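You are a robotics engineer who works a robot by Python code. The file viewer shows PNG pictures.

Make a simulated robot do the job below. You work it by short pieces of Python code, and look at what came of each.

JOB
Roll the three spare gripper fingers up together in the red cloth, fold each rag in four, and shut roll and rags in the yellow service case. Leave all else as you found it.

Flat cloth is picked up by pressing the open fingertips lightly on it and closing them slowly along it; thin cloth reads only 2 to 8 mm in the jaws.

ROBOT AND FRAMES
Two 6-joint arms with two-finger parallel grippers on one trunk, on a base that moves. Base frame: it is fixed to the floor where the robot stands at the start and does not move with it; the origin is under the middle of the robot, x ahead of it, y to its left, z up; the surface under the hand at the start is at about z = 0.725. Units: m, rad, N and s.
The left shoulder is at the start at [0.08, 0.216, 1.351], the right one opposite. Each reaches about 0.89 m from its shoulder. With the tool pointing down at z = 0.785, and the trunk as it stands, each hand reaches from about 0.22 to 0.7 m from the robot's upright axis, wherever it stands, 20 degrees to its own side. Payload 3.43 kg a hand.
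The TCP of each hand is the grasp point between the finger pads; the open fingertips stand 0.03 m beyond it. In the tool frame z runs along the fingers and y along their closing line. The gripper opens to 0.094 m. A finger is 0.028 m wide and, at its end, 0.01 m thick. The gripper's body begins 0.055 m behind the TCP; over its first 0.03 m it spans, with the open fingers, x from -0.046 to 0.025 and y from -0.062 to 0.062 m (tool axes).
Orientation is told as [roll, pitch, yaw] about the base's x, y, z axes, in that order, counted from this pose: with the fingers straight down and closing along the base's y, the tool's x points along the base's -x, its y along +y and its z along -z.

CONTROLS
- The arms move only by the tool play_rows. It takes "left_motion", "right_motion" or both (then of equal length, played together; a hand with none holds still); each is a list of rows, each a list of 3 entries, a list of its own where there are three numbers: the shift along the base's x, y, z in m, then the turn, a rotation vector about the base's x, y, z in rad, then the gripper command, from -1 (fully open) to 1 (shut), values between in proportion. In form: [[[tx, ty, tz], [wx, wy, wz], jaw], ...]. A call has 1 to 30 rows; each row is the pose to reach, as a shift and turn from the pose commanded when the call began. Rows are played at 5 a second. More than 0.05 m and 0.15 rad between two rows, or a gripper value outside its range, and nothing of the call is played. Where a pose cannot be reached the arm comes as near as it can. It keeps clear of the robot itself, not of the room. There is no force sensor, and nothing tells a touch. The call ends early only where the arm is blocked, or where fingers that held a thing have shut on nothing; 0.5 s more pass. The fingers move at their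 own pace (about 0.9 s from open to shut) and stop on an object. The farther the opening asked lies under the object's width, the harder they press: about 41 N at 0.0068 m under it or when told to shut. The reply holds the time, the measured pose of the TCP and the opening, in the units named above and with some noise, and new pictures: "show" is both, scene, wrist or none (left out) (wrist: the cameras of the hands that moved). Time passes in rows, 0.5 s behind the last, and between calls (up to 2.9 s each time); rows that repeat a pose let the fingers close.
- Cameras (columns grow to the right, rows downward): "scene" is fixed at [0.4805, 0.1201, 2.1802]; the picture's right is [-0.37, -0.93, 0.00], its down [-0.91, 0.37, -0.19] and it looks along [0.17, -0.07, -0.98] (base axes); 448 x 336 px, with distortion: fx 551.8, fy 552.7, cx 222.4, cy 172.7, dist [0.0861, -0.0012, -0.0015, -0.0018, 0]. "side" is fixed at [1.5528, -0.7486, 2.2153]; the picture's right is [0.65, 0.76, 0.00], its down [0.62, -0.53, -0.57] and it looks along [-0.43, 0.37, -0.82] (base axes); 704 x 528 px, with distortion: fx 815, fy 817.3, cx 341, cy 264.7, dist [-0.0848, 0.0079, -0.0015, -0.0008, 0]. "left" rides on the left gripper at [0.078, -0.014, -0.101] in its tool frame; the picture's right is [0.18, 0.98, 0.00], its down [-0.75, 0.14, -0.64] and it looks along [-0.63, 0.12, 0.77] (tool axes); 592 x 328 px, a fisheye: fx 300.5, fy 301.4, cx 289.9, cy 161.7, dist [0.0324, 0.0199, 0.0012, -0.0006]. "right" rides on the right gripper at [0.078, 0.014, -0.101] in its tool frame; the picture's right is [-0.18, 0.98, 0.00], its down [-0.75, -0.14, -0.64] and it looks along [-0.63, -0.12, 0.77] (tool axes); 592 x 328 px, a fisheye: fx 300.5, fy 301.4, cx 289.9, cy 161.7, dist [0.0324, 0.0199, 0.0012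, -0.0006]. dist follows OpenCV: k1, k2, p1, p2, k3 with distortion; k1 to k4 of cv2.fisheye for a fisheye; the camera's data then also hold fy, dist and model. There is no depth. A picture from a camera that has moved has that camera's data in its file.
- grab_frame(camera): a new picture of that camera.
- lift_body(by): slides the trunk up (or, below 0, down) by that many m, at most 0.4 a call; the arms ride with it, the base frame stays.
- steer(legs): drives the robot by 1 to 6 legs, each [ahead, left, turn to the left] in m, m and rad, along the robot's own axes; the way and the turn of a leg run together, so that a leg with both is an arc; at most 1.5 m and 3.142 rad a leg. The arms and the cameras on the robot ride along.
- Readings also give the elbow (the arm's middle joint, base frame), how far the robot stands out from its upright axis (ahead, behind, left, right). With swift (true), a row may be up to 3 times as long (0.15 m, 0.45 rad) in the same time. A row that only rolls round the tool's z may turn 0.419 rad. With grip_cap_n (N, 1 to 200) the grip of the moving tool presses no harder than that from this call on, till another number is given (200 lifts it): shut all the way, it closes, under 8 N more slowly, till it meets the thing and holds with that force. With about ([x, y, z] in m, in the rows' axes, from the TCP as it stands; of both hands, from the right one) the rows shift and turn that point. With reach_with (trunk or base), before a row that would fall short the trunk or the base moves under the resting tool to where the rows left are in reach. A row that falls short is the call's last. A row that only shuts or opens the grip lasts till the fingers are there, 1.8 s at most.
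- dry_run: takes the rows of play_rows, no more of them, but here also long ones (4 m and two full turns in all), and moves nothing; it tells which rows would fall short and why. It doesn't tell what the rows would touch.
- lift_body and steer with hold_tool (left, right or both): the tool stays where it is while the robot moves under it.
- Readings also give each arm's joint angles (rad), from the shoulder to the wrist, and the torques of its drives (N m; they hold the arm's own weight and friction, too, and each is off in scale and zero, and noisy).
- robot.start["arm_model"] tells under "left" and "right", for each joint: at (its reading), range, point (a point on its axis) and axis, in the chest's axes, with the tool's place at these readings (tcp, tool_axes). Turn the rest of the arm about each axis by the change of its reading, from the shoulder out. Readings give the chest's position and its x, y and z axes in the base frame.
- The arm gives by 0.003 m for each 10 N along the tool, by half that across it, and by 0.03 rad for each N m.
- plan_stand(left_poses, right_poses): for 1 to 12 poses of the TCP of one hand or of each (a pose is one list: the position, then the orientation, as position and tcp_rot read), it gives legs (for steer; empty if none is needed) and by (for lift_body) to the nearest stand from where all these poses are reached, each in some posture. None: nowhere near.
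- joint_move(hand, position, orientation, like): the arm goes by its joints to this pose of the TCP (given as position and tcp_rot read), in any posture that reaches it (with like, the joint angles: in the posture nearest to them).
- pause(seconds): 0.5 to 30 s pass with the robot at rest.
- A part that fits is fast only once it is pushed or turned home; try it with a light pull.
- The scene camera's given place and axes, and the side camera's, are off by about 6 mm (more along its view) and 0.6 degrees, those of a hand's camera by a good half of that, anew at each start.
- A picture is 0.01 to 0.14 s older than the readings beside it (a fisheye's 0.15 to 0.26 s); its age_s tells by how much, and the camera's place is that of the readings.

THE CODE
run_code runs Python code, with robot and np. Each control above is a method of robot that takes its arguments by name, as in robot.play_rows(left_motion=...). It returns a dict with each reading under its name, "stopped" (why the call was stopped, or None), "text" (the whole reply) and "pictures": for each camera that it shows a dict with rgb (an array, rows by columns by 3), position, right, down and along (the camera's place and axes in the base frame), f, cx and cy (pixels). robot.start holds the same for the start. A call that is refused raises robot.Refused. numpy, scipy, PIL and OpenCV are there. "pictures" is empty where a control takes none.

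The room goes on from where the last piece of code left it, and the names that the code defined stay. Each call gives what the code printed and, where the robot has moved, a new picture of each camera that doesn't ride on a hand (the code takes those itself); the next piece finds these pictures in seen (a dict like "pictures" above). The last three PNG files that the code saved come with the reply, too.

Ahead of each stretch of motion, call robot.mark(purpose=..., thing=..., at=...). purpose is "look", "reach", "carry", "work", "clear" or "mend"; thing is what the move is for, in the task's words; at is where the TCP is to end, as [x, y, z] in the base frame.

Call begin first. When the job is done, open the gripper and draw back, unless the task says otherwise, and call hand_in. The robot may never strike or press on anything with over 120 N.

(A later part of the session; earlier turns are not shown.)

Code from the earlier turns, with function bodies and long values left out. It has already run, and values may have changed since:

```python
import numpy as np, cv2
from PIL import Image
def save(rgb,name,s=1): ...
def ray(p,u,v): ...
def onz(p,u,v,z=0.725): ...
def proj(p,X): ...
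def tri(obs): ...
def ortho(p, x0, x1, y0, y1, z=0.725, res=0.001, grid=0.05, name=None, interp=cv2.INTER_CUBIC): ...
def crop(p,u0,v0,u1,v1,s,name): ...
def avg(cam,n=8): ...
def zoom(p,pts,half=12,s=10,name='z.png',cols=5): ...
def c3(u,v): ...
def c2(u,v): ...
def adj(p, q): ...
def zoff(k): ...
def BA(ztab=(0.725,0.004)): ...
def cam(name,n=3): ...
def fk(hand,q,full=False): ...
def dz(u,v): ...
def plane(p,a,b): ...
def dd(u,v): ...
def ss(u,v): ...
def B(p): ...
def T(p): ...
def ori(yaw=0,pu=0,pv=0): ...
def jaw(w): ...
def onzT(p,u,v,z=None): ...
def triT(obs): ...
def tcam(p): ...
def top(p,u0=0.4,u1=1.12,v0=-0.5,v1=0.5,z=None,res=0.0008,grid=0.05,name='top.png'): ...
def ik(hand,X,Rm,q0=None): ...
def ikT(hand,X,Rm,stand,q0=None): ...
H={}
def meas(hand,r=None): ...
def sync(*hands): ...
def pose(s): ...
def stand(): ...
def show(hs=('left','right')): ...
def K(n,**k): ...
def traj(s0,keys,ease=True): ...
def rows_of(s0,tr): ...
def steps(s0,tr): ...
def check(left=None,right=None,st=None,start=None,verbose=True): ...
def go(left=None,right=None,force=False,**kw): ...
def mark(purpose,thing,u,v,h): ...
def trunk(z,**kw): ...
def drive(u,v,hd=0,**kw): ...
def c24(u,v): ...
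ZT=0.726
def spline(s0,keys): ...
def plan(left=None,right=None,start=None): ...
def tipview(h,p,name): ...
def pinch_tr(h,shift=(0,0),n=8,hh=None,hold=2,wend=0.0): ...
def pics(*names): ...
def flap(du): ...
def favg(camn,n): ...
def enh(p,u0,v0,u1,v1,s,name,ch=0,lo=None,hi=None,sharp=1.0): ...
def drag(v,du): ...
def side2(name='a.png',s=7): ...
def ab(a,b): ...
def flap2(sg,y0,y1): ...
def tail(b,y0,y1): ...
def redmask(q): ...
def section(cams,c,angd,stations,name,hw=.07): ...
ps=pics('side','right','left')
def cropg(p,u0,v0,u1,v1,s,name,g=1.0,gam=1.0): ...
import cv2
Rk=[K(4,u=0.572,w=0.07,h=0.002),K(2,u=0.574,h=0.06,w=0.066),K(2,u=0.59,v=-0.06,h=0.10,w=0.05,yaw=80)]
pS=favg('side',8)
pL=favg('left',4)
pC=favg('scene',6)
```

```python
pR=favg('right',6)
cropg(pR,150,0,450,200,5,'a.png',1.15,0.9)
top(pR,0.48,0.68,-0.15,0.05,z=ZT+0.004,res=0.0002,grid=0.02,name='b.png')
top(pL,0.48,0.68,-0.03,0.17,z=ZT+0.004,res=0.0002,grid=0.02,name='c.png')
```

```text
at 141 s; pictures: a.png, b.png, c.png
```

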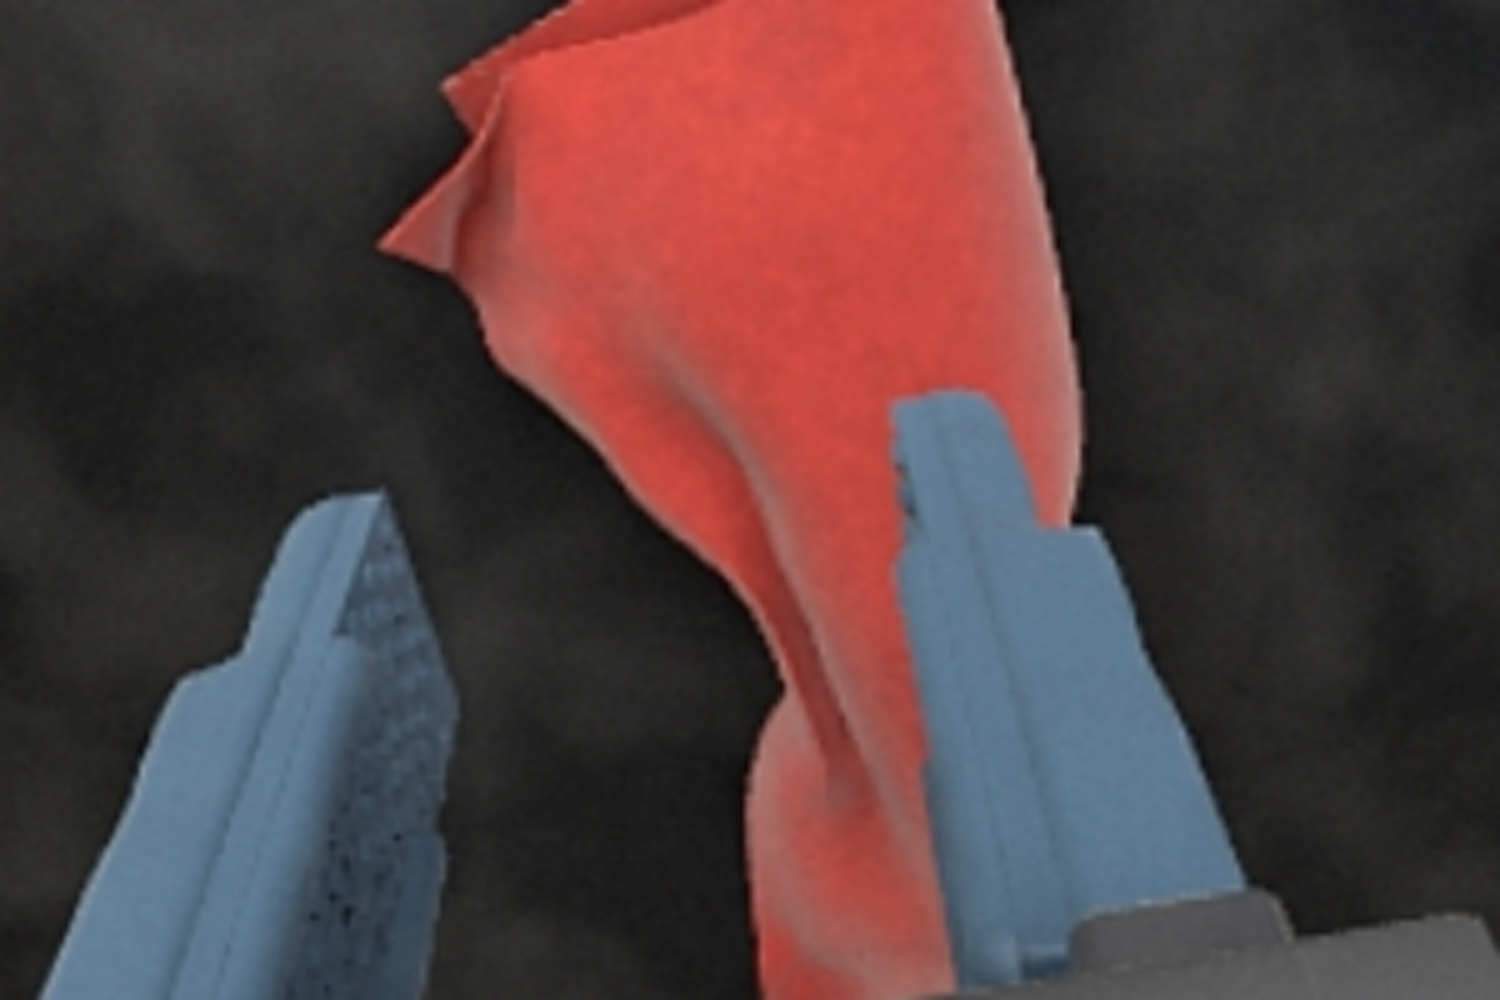

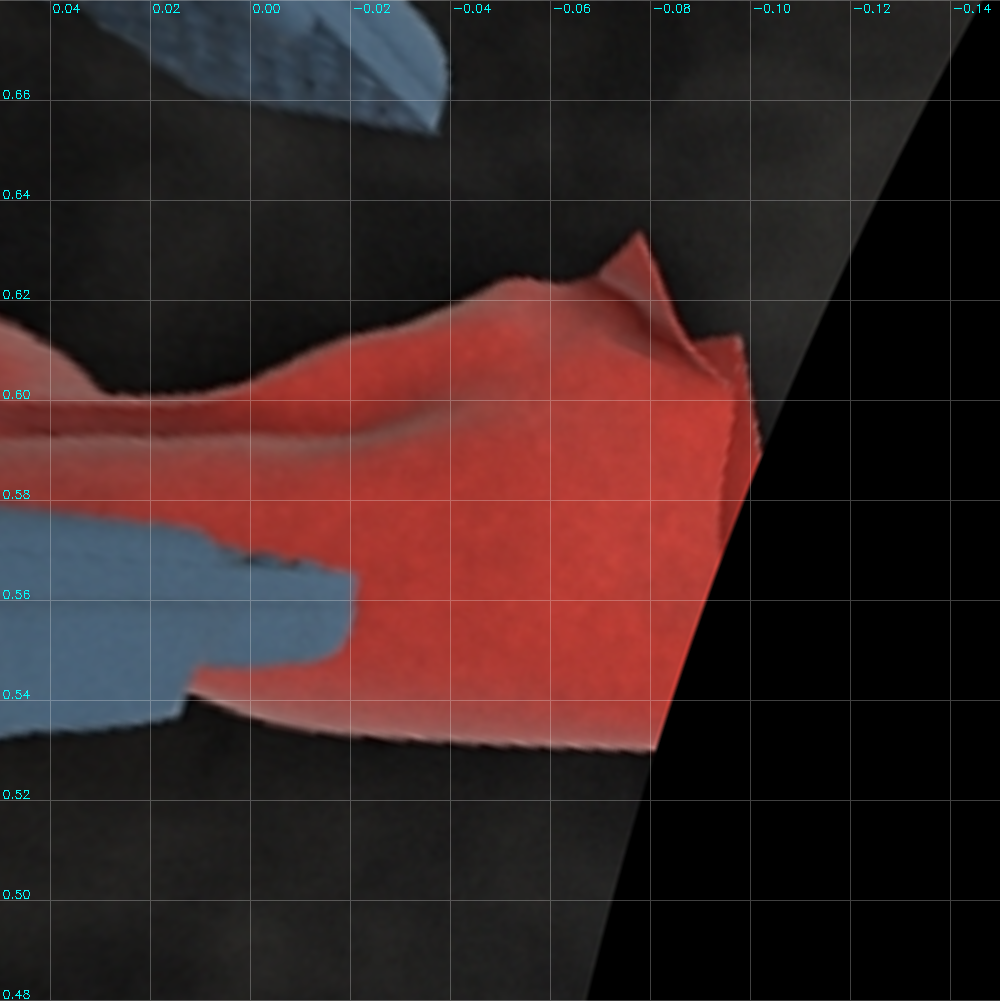

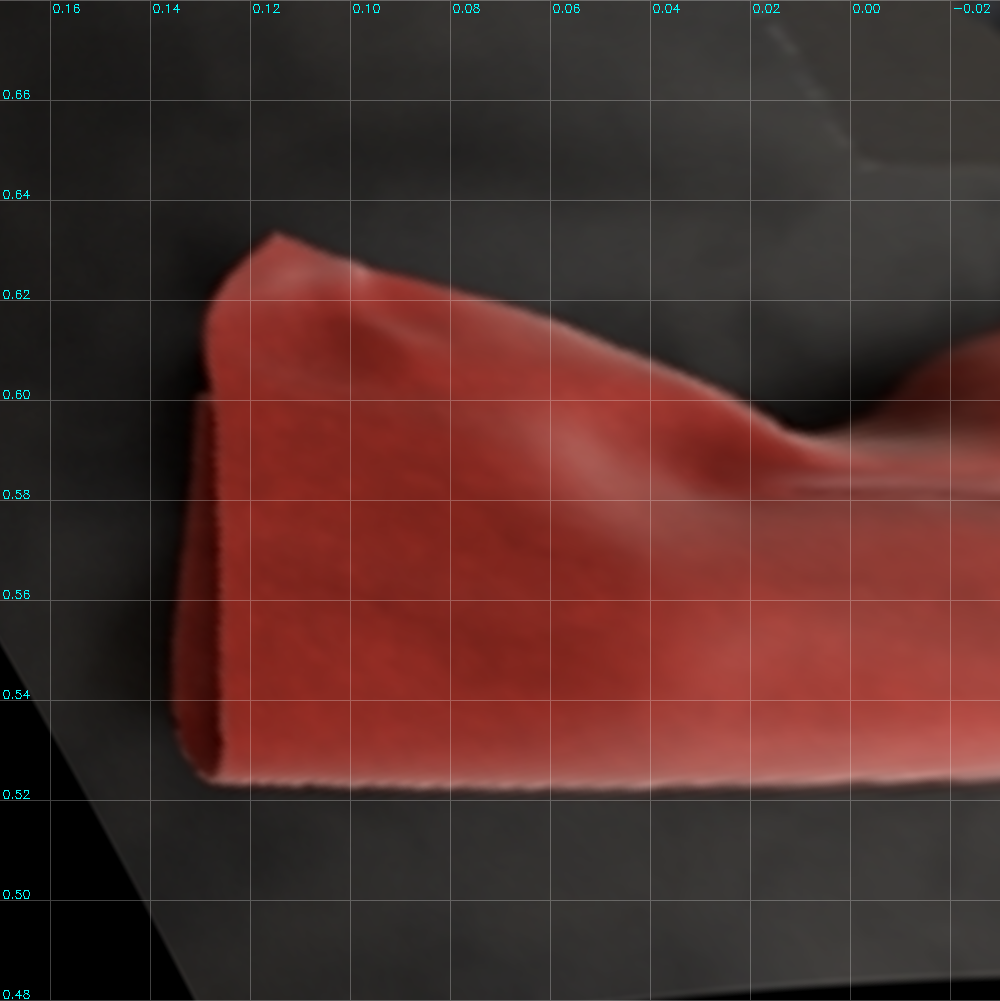

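```python
def cp(u0,v0,s): return lambda x,y:(u0+(x+0.5)/s-0.5, v0+(y+0.5)/s-0.5)
cS=cp(230,160,10); cR=cp(150,0,5); cL=cp(0,20,5); cC=cp(205,175,10)
print('left corner',triT([(pS,*cS(1188,445)),(pL,*cL(758,442)),(pC,*cC(195,417))]))
print('left corner',triT([(pS,*cS(1188,445)),(pL,*cL(758,442))]))
print('right corner',triT([(pS,*cS(482,826)),(pR,*cR(378,245))]))
print('right corner',triT([(pS,*cS(482,826)),(pR,*cR(378,245)),(pL,*cL(470,912))]))
print('inner fold R',triT([(pS,*cS(340,852)),(pR,*cR(443,88)),(pL,*cL(432,1022))]))
print('ridge start',triT([(pS,*cS(338,785)),(pR,*cR(508,68))]))
print('near-left top',triT([(pS,*cS(985,152)),(pL,*cL(255,45))]))
top(pS,0.48,0.68,-0.14,0.16,z=ZT+0.006,res=0.00022,grid=0.02,name='a.png')
top(pC,0.48,0.68,-0.14,0.16,z=ZT+0.006,res=0.00022,grid=0.02,name='b.png')
```

```text
left corner (array([0.63421694, 0.12588642, 0.74384736]), [0.0004, 0.0005, 0.0002])
left corner (array([0.63430697, 0.12578568, 0.74389548]), [0.0005, 0.0005])
right corner (array([ 0.63195624, -0.07326825,  0.7385606 ]), [0.0066, 0.0066])
right corner (array([ 0.62696613, -0.0687753 ,  0.72599444]), [0.0067, 0.0114, 0.0075])
inner fold R (array([ 0.61789609, -0.09748004,  0.73612168]), [0.0016, 0.0064, 0.0061])
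ridge start (array([ 0.60205225, -0.09217839,  0.73727441]), [0.0053, 0.0053])
near-left top (array([0.53202518, 0.13718609, 0.74323649]), [0.0003, 0.0003])
at 141 s; pictures: a.png, b.png
```

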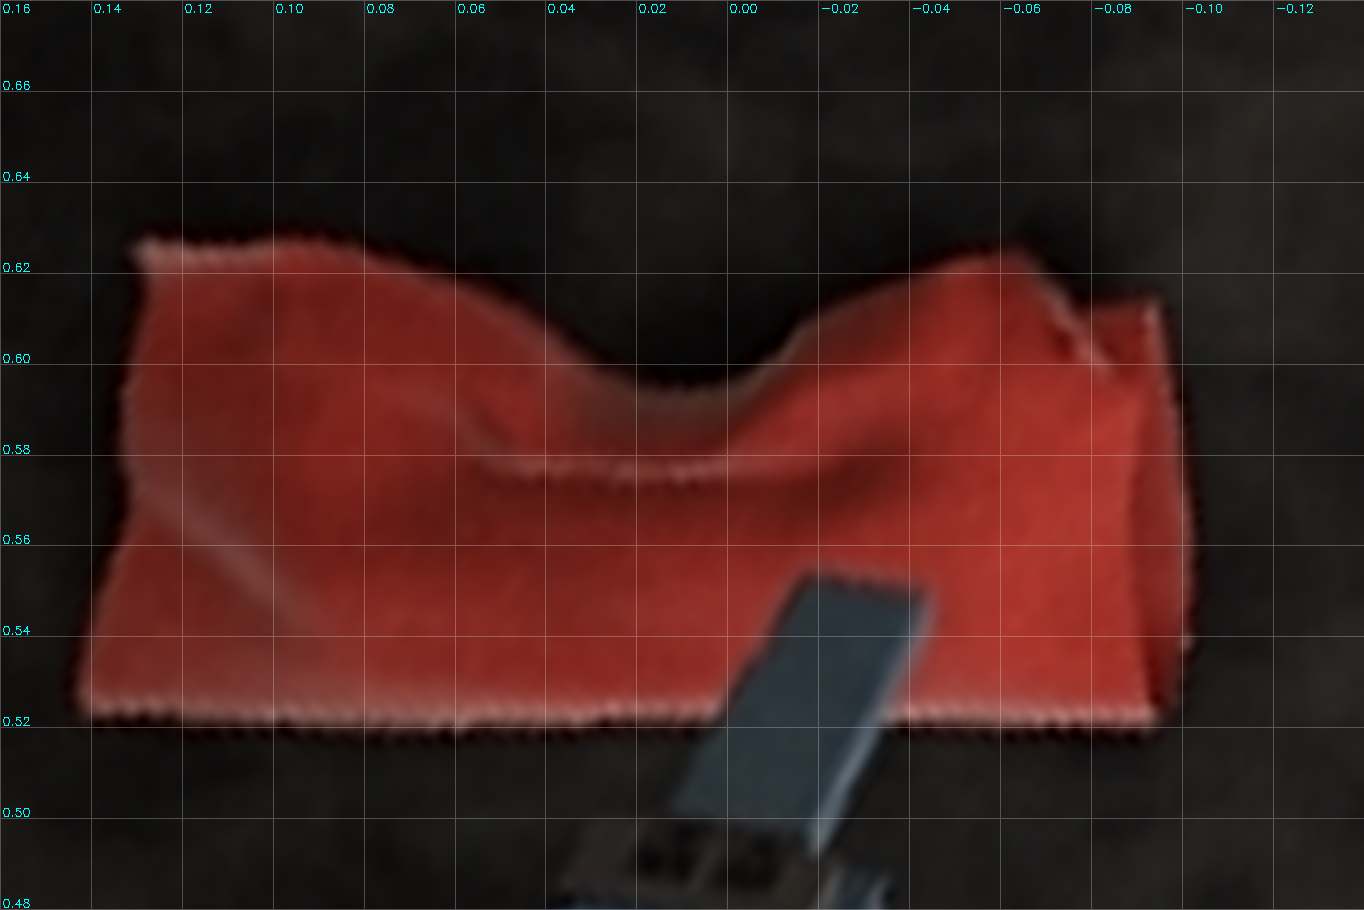

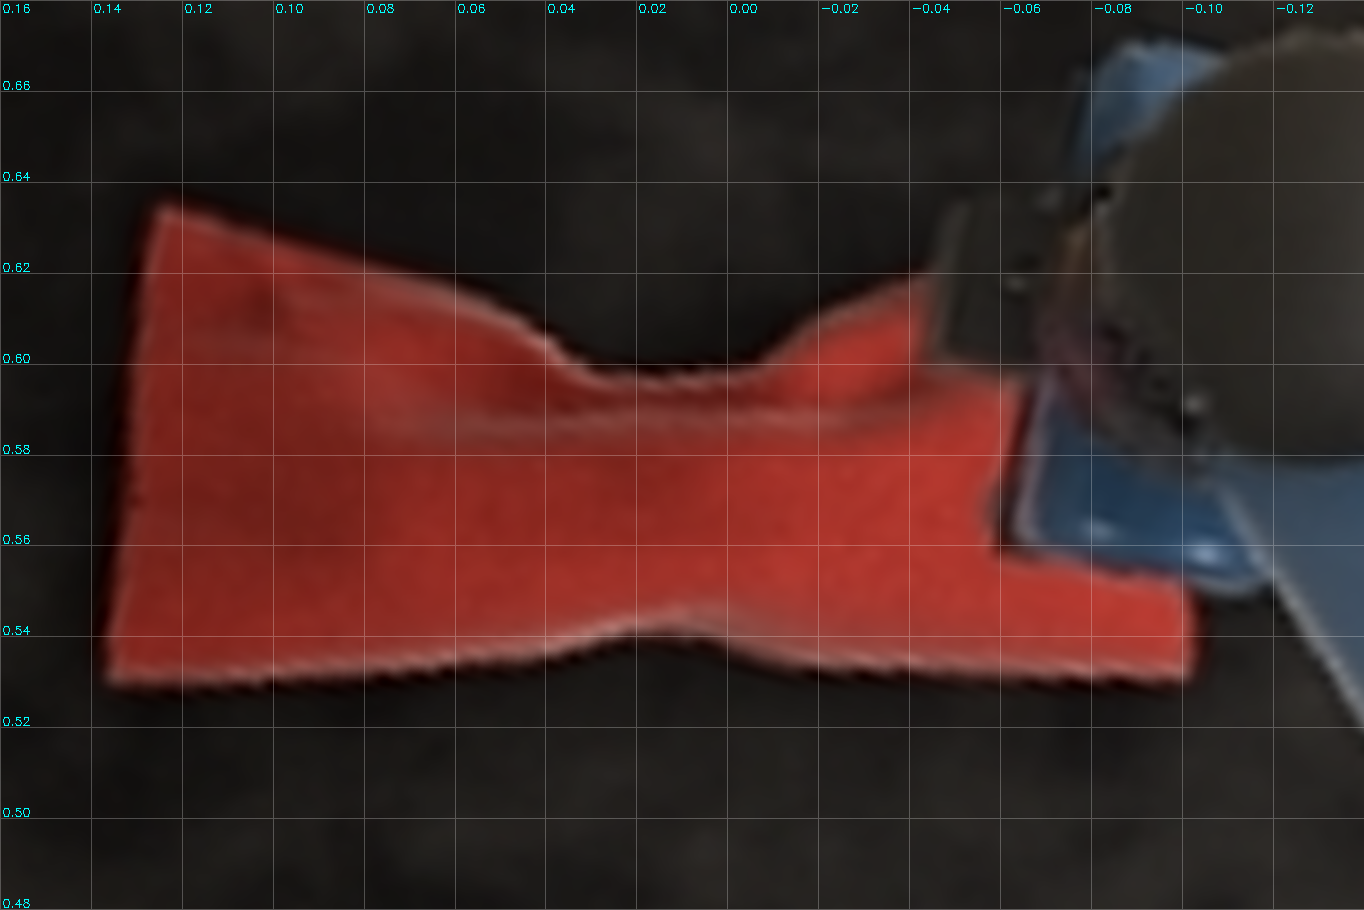

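```python
from PIL import ImageDraw
def draw_pts(p,u0,v0,u1,v1,s,name,pts,g=1.3,gam=0.85):
    cropg(p,u0,v0,u1,v1,s,name,g,gam)
    im=Image.open(name);d=ImageDraw.Draw(im)
    for lab,X,col in pts:
        q=np.array(proj(p,B(np.array(X)))).ravel()
        x=(q[0]-u0+0.5)*s-0.5;y=(q[1]-v0+0.5)*s-0.5
        d.ellipse((x-3,y-3,x+3,y+3),fill=col);d.text((x+5,y-5),str(lab),fill=col)
    im.save(name)
pts=[]
for (x,y),col in [((378,245),'cyan'),((508,68),'yellow'),((443,88),'lime'),((495,360),'white')]:
    for h in [0,0.01,0.02,0.03,0.04]:
        X=onzT(pR,*cR(x,y),ZT+h); pts.append((int(h*1000),X,col)); 
    print(col,np.round([q[1] for q in pts[-5:]],4).tolist())
draw_pts(pS,240,210,300,255,22,'a.png',pts)
draw_pts(pL,45,180,110,235,20,'b.png',pts,g=1.1,gam=1.0)
```

```text
cyan [[0.6348, -0.0771, 0.726], [0.6315, -0.0794, 0.736], [0.6283, -0.0818, 0.746], [0.625, -0.0841, 0.756], [0.6217, -0.0865, 0.766]]
yellow [[0.6031, -0.0957, 0.726], [0.6011, -0.0972, 0.736], [0.5992, -0.0988, 0.746], [0.5972, -0.1003, 0.756], [0.5953, -0.1019, 0.766]]
lime [[0.6138, -0.0967, 0.726], [0.6114, -0.0982, 0.736], [0.609, -0.0997, 0.746], [0.6065, -0.1013, 0.756], [0.6041, -0.1028, 0.766]]
white [[0.6255, -0.0507, 0.726], [0.6226, -0.0542, 0.736], [0.6197, -0.0576, 0.746], [0.6168, -0.0611, 0.756], [0.6139, -0.0646, 0.766]]
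at 141 s; pictures: a.png, b.png
```

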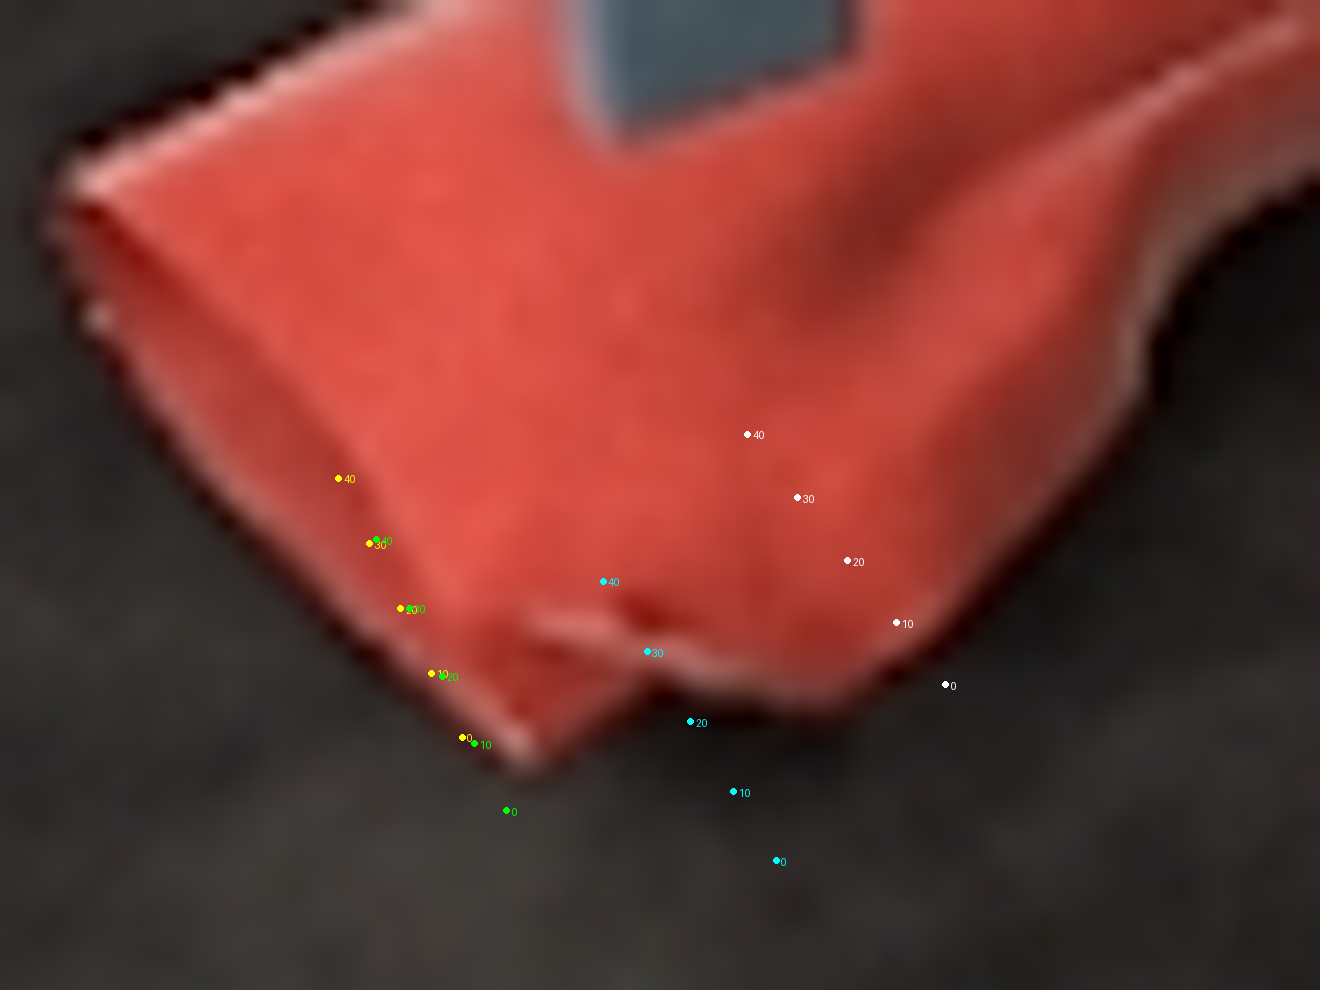

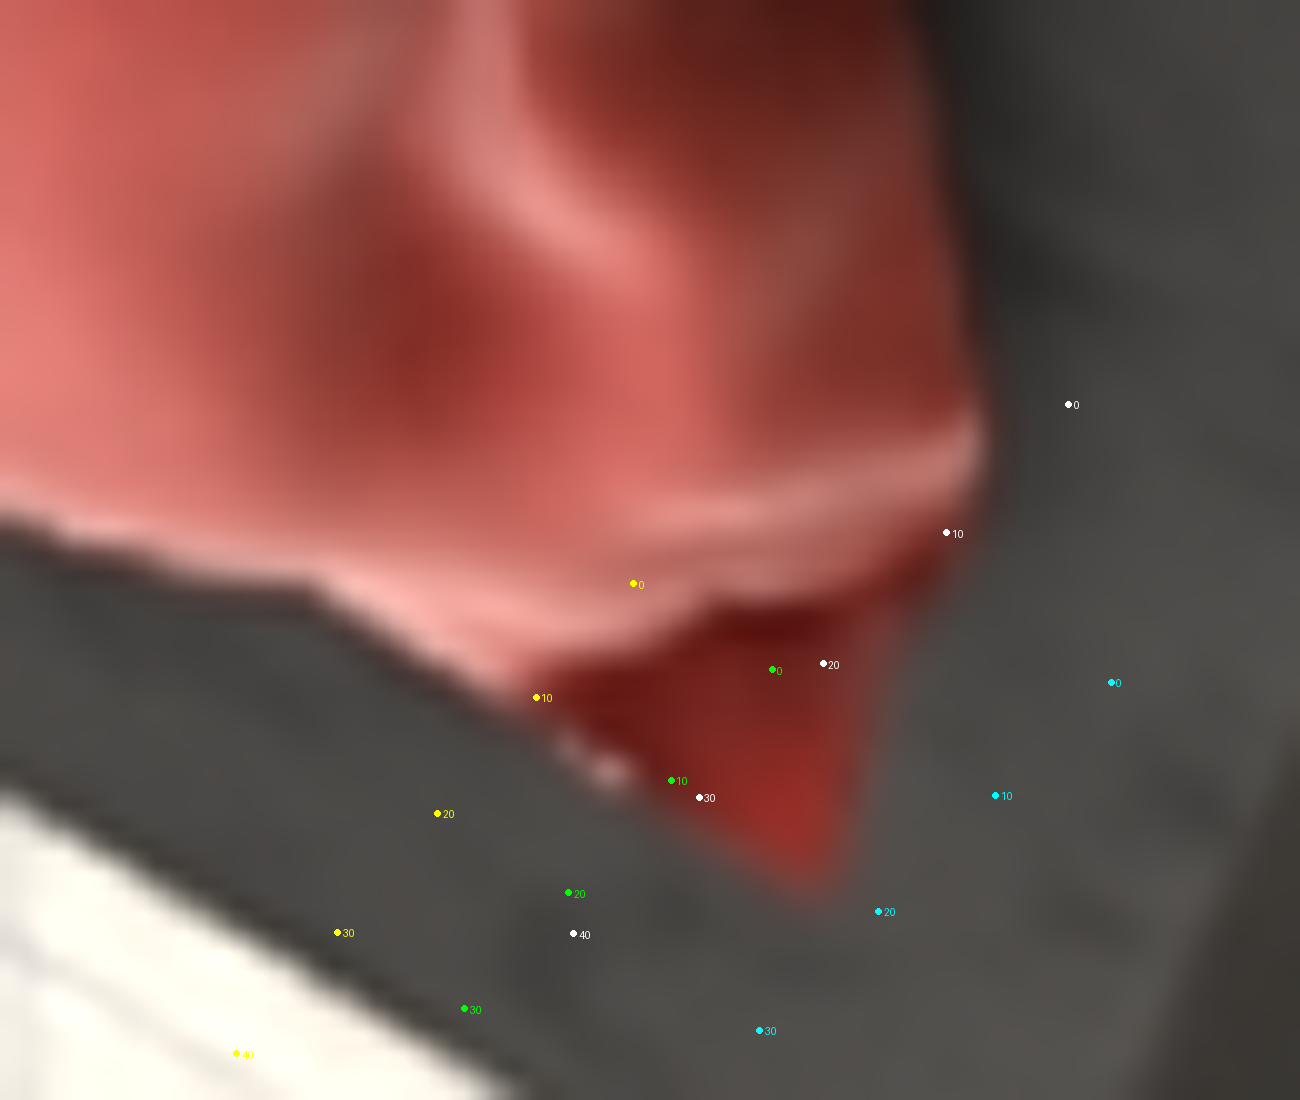

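```python
Lk=[K(4,u=0.635,v=0.125,h=0.05,yaw=-24,w=0.03),K(2,u=0.622,v=0.102,h=0.034,yaw=-10)]
Rk=[K(4,u=0.62,v=-0.075,h=0.06,yaw=58,w=0.034),K(2,u=0.6252,v=-0.0764,h=0.036,yaw=53)]
print(check(Lk,Rk))
mark('mend','tail of the red cloth',0.6252,-0.0764,0.036)
go(Lk,Rk)
pL2=favg('left',4);pR2=favg('right',4)
cropg(pL2,170,0,420,200,5,'a.png',1.5,0.85)
cropg(pR2,150,0,400,200,5,'b.png',1.2,0.85)
```

```text
left rows 8 step 0.026 0.133 unreach [] 0.0 elbowq 1.70..1.75 wristq -1.64 roll -0.96..0.20 elbow zmin 1.05 vmax 0.22
right rows 8 step 0.011 0.086 unreach [] 0.0 elbowq 1.65..1.90 wristq -1.71 roll -0.74..-0.42 elbow zmin 1.05 vmax -0.23
True
left meas [0.6214, 0.1022, 0.0345, -10.4, -0.3, 0.2, 0.0302] err mm [-0.6  0.2  0.5] tq [0.31, 4.63, -0.02, 7.13, 0.06, -0.11, -0.05]
right meas [0.6258, -0.076, 0.0361, 53.0, 0.1, -0.1, 0.0335] err mm [0.6 0.4 0.1] tq [-0.03, 4.82, 0.75, 6.93, -0.19, -0.12, -0.12]
t 143.5 stand [ 0.276 -0.009 -0.027  1.41 ] stopped None
at 144 s; pictures: scene, side, a.png, b.png
```

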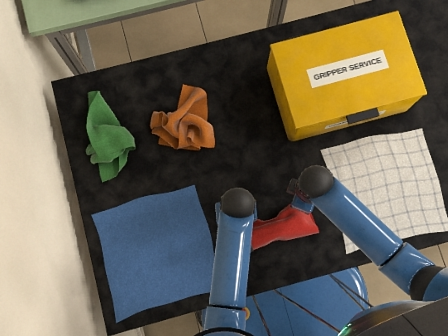

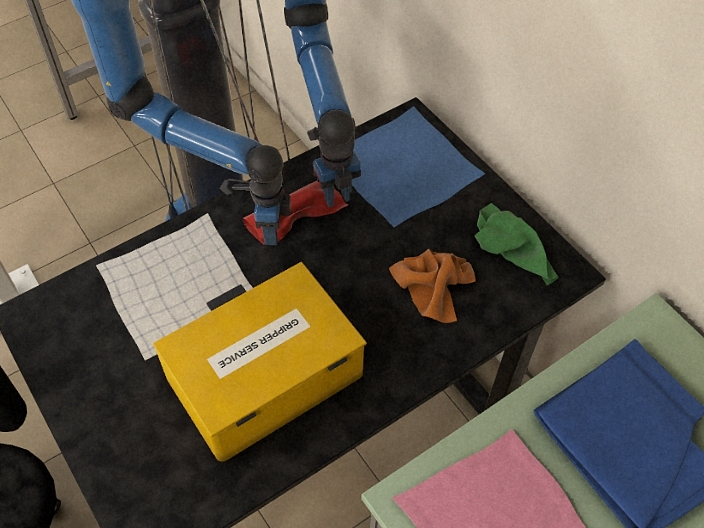

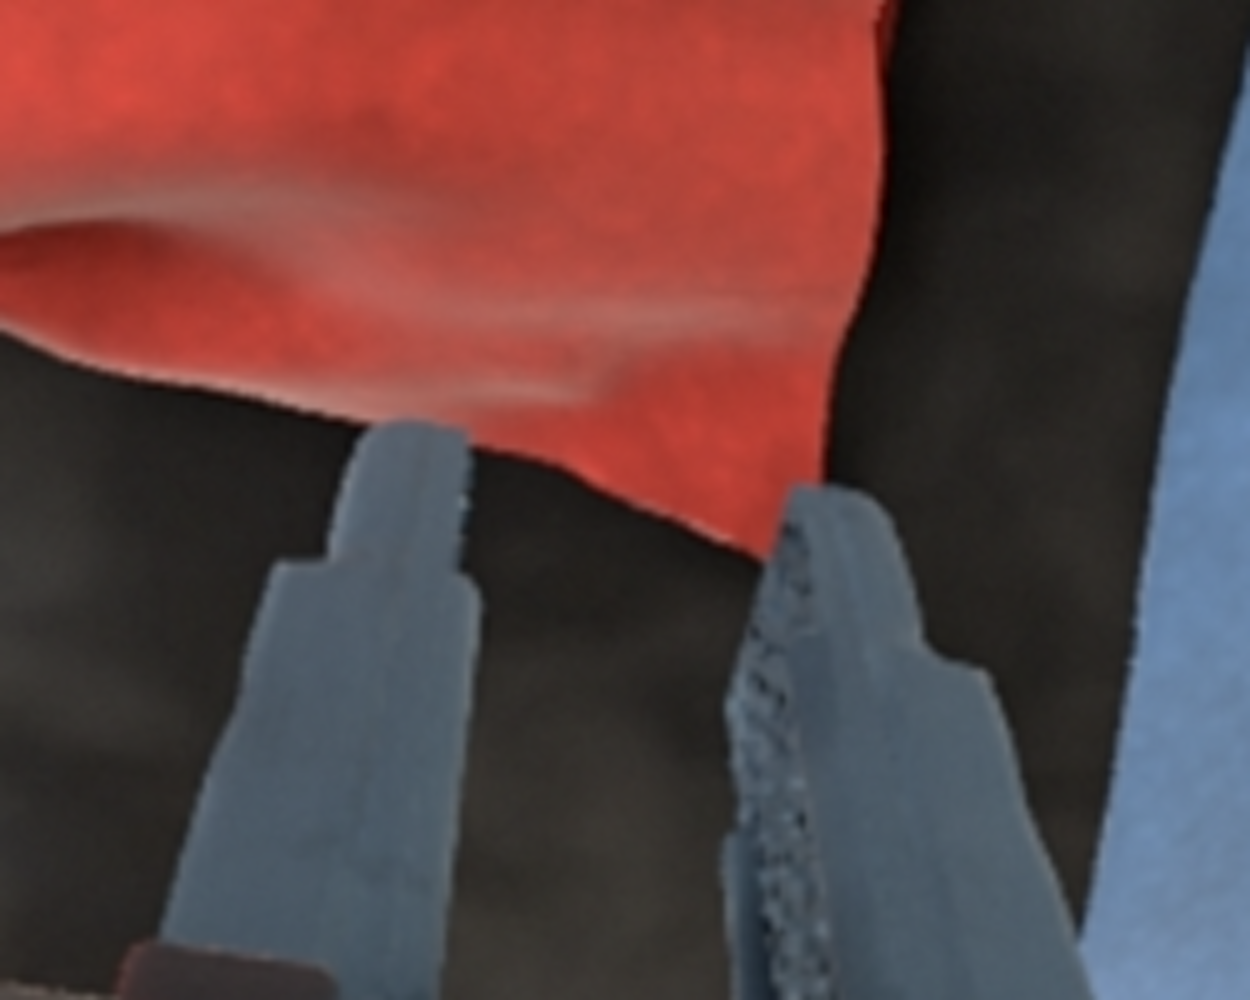

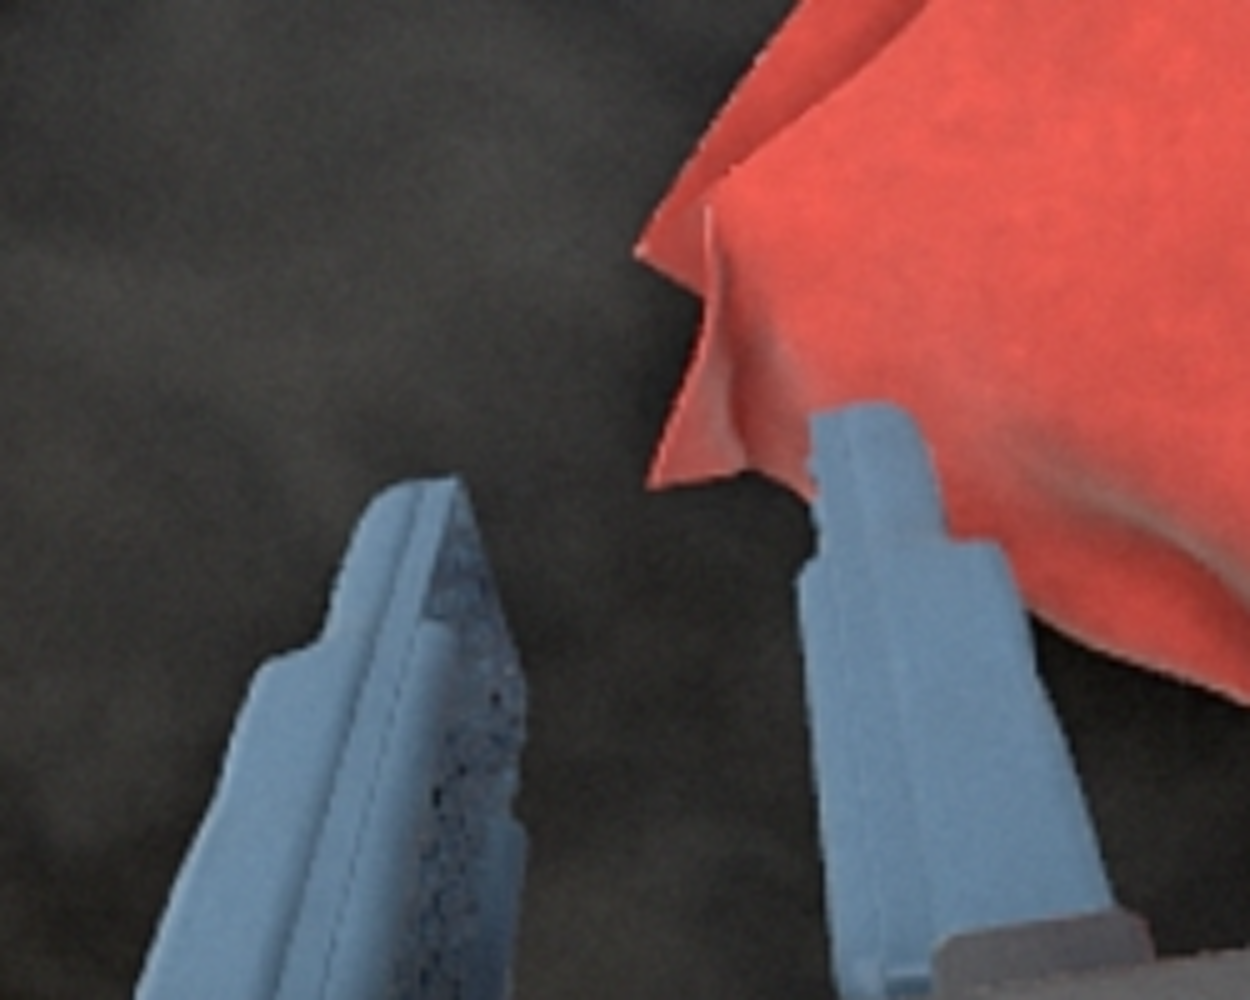

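```python
def foot(u,v,yaw,w,h=0.0):
    y=np.array([-np.sin(np.radians(yaw)),np.cos(np.radians(yaw))]);x=np.array([y[1],-y[0]]);c=np.array([u,v]);out=[]
    for s in(-1,1):
        out.append([np.r_[c+s*y*(w/2+a)+x*b,ZT+h] for a,b in[(0,-.014),(0,.014),(.01,.014),(.01,-.014)]])
    return out
def draw_foot(p,u0,v0,u1,v1,s,name,feet,g=1.3,gam=0.85):
    cropg(p,u0,v0,u1,v1,s,name,g,gam)
    im=Image.open(name);d=ImageDraw.Draw(im)
    for f in feet:
        for poly in foot(*f):
            q=[np.array(proj(p,B(X))).ravel() for X in poly];q=[((a[0]-u0+.5)*s-.5,(a[1]-v0+.5)*s-.5) for a in q]
            d.line(q+[q[0]],fill='lime',width=2)
    im.save(name)
cR2=cp(150,0,5)
for a,b in[((378,245),(650,489)),((443,88),(637,256)),((508,68),(708,208)),((452,272),(745,468))]:
    print(triT([(pR,*cR(*a)),(pR2,*cR2(*b))]))
draw_foot(pL2,170,0,420,200,5,'a.png',[(0.622,0.102,-10,0.03,0.0)],1.5)
draw_foot(pR2,150,0,400,200,5,'b.png',[(0.6252,-0.0764,53,0.034,0.005)],1.2)
```

```text
(array([ 0.61663778, -0.08714132,  0.77600156]), [0.0024, 0.0024])
(array([ 0.59952408, -0.1031471 ,  0.77879308]), [0.0022, 0.0022])
(array([ 0.58437509, -0.10845352,  0.81411694]), [0.0018, 0.0018])
(array([ 0.61263337, -0.0777498 ,  0.76562879]), [0.0017, 0.0017])
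at 144 s; pictures: a.png, b.png
```

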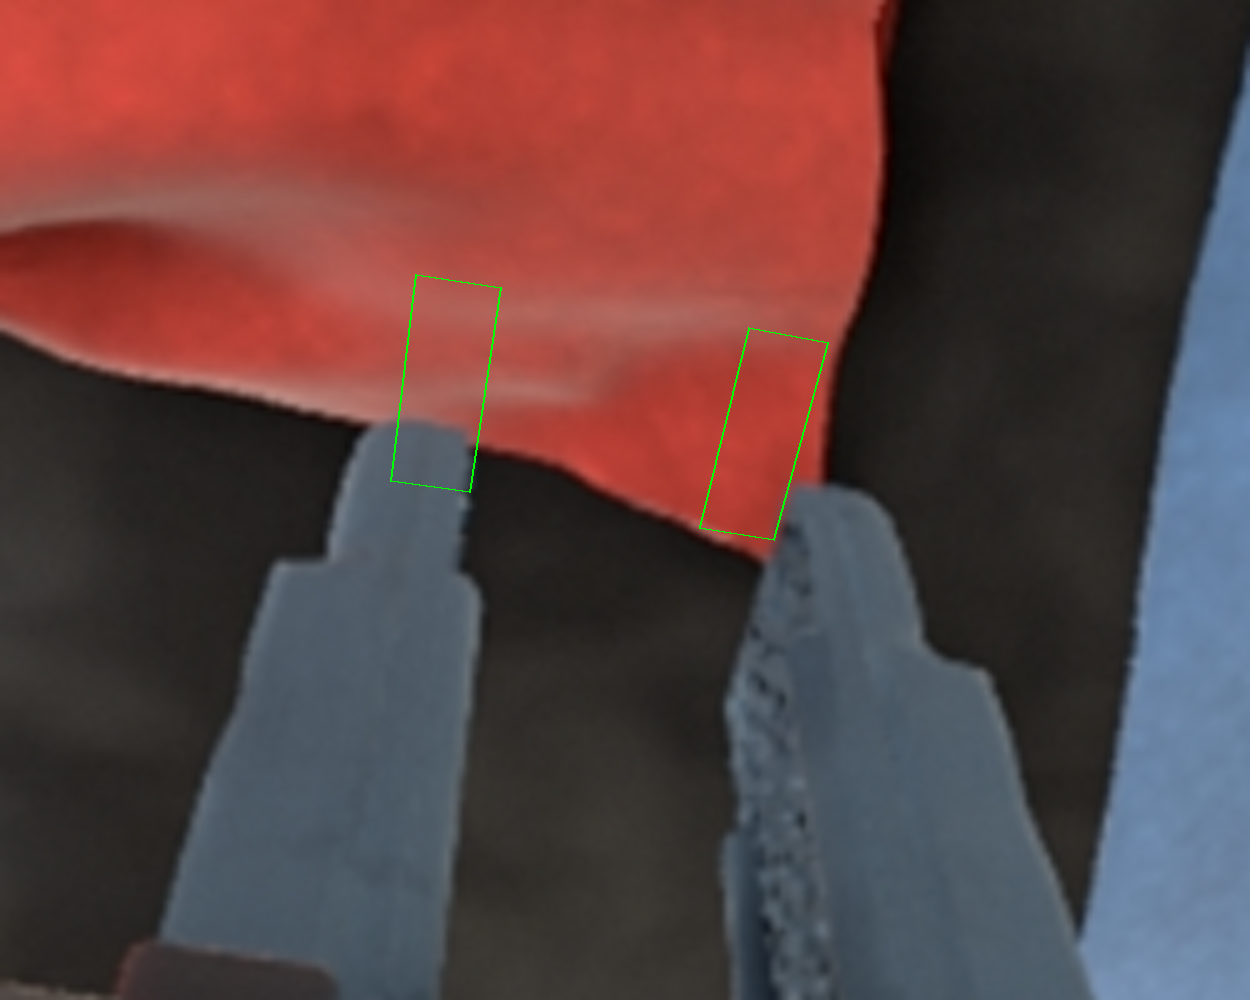

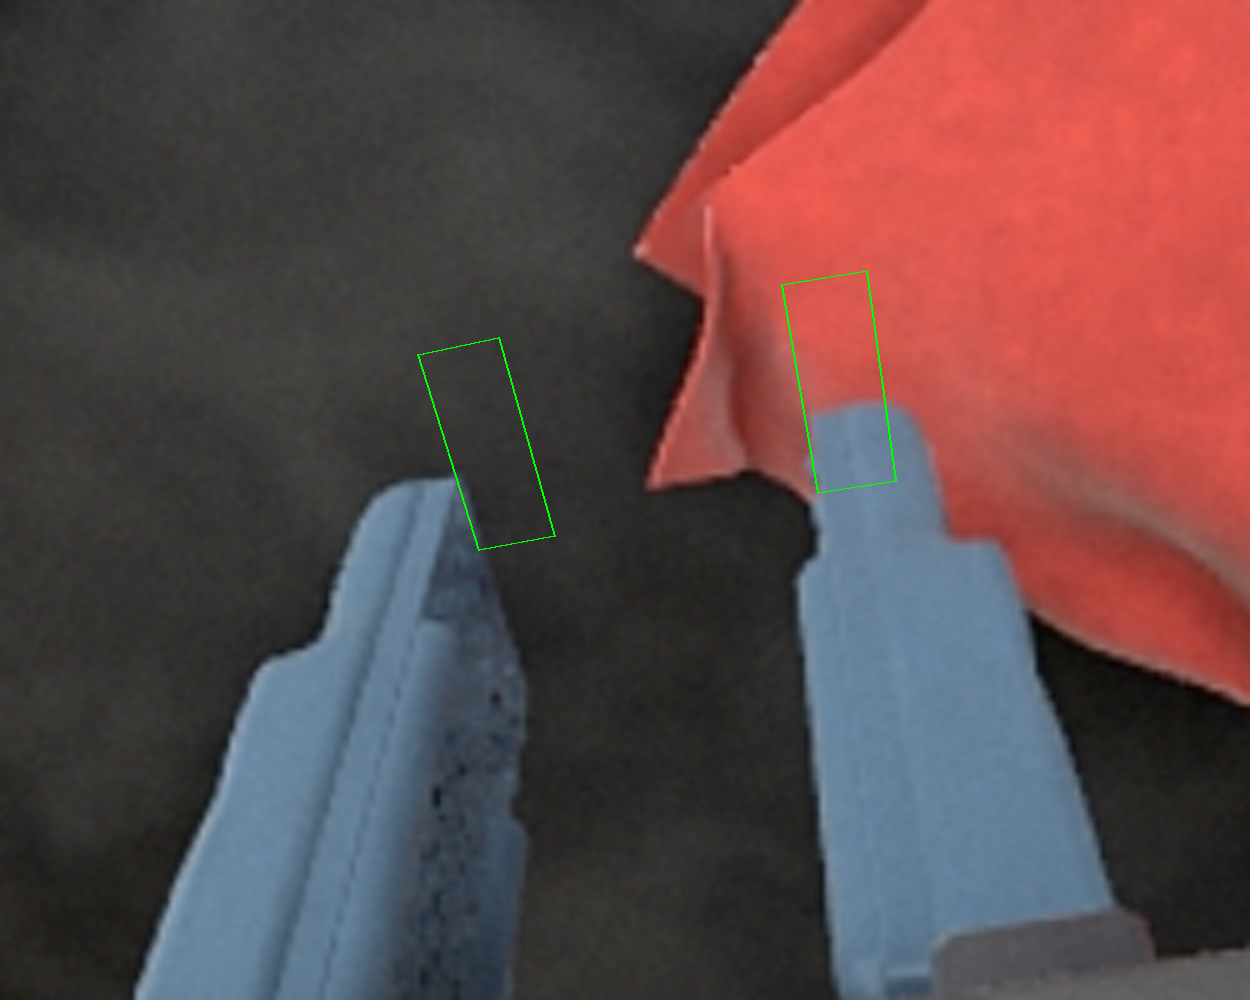

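```python
mark('mend','tail of the red cloth',0.627,-0.075,0.005)
go([K(2,h=0.006),K(2,h=-0.0012)],[K(2,u=0.6265,v=-0.0752,h=0.012),K(2,h=0.005)])
go(pinch_tr('left',(-0.002,-0.012)),pinch_tr('right',(-0.002,0.0015)))
side2('a.png')
```

```text
left meas [0.6214, 0.1013, 0.0003, -10.4, -0.3, 0.2, 0.0302] err mm [-0.6 -0.7  1.5] tq [0.31, 4.63, 0.13, 6.41, 0.03, 0.03, -0.07]
right meas [0.6267, -0.0751, 0.0048, 53.0, 0.1, -0.1, 0.0335] err mm [ 0.2  0.1 -0.2] tq [-0.08, 5.3, 0.62, 6.68, -0.18, -0.01, -0.07]
t 144.6 stand [ 0.275 -0.009 -0.027  1.41 ] stopped None
left meas [0.6195, 0.0894, 0.0002, -10.1, -0.1, 0.2, 0.002] err mm [-0.5 -0.6  1.4] tq [-0.09, 4.68, 0.24, 5.83, 0.16, 0.01, -0.02]
right meas [0.6242, -0.0736, 0.005, 53.1, 0.1, -0.1, 0.0018] err mm [-0.3  0.1  0. ] tq [0.17, 5.36, 0.76, 6.4, -0.18, -0.06, -0.12]
t 146.7 stand [ 0.275 -0.009 -0.021  1.41 ] stopped None
at 147 s; pictures: scene, side, a.png
```

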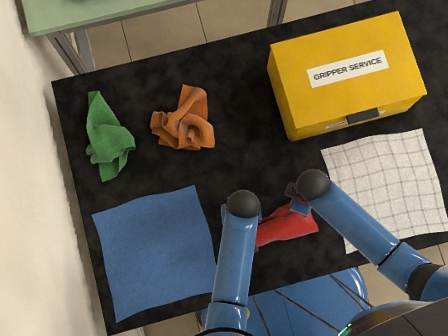

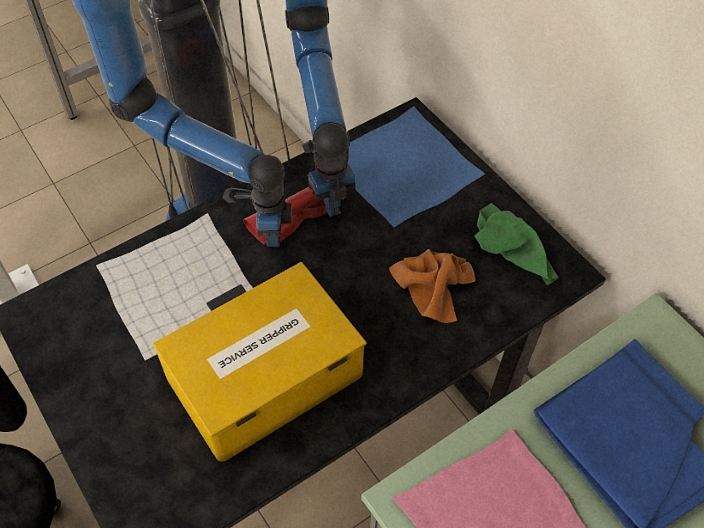

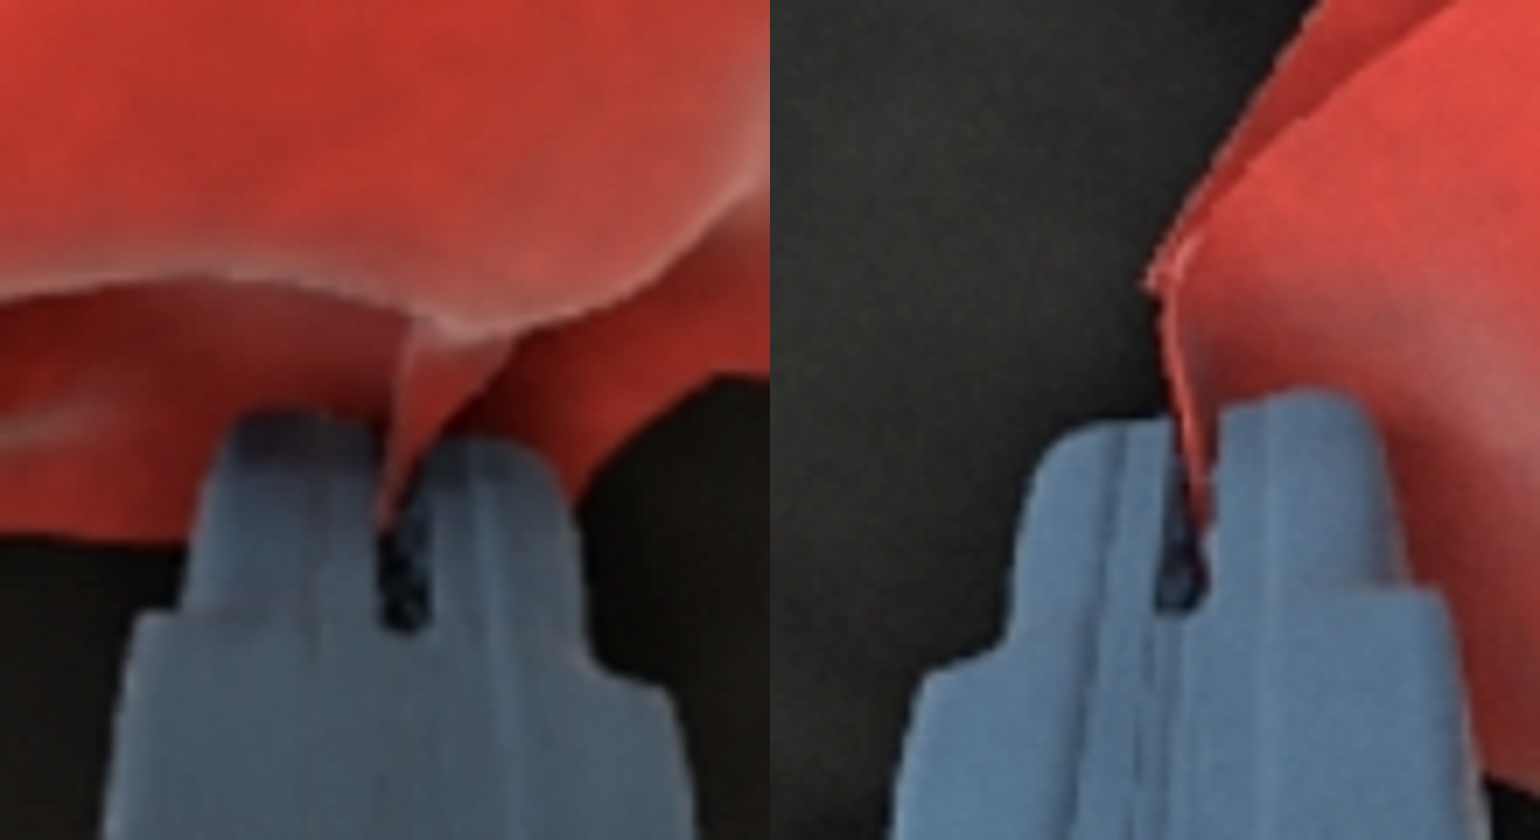

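```python
Lk=[K(3,u=0.614,v=0.091,h=0.038),K(3,u=0.59,v=0.092,h=0.074),K(3,u=0.553,h=0.097)]
Rk=[K(3,u=0.616,v=-0.077,h=0.042),K(3,u=0.59,v=-0.081,h=0.078),K(3,u=0.55,v=-0.083,h=0.10)]
print(check(Lk,Rk))
mark('mend','tail of the red cloth',0.55,-0.083,0.10)
go(Lk,Rk)
pS=favg('side',8);pL=favg('left',3);pR=favg('right',3)
cropg(pS,220,140,370,260,9,'a.png',1.3,0.85)
cropg(pL,100,0,500,220,3.5,'b.png',1.5,0.85)
cropg(pR,100,0,500,220,3.5,'c.png',1.2,0.85)
```

```text
left rows 9 step 0.017 0.000 unreach [] 0.0 elbowq 1.61..2.04 wristq -1.69 roll 0.24..0.35 elbow zmin 1.05 vmax 0.25
right rows 9 step 0.018 0.000 unreach [] 0.0 elbowq 1.58..2.03 wristq -1.71 roll -0.41..-0.30 elbow zmin 1.05 vmax -0.23
True
left meas [0.5514, 0.0916, 0.0975, -10.0, -0.1, 0.2, 0.002] err mm [-1.6 -0.4  0.5] tq [-0.27, 2.17, 0.01, 7.2, -0.12, -0.19, 0.04]
right meas [0.5499, -0.0833, 0.1002, 53.1, 0.2, -0.0, 0.0018] err mm [-0.1 -0.3  0.2] tq [0.59, 2.28, 0.79, 6.51, -0.15, -0.14, -0.14]
t 149.0 stand [ 0.275 -0.009 -0.027  1.41 ] stopped None
at 149 s; pictures: scene, side, a.png, b.png, c.png
```

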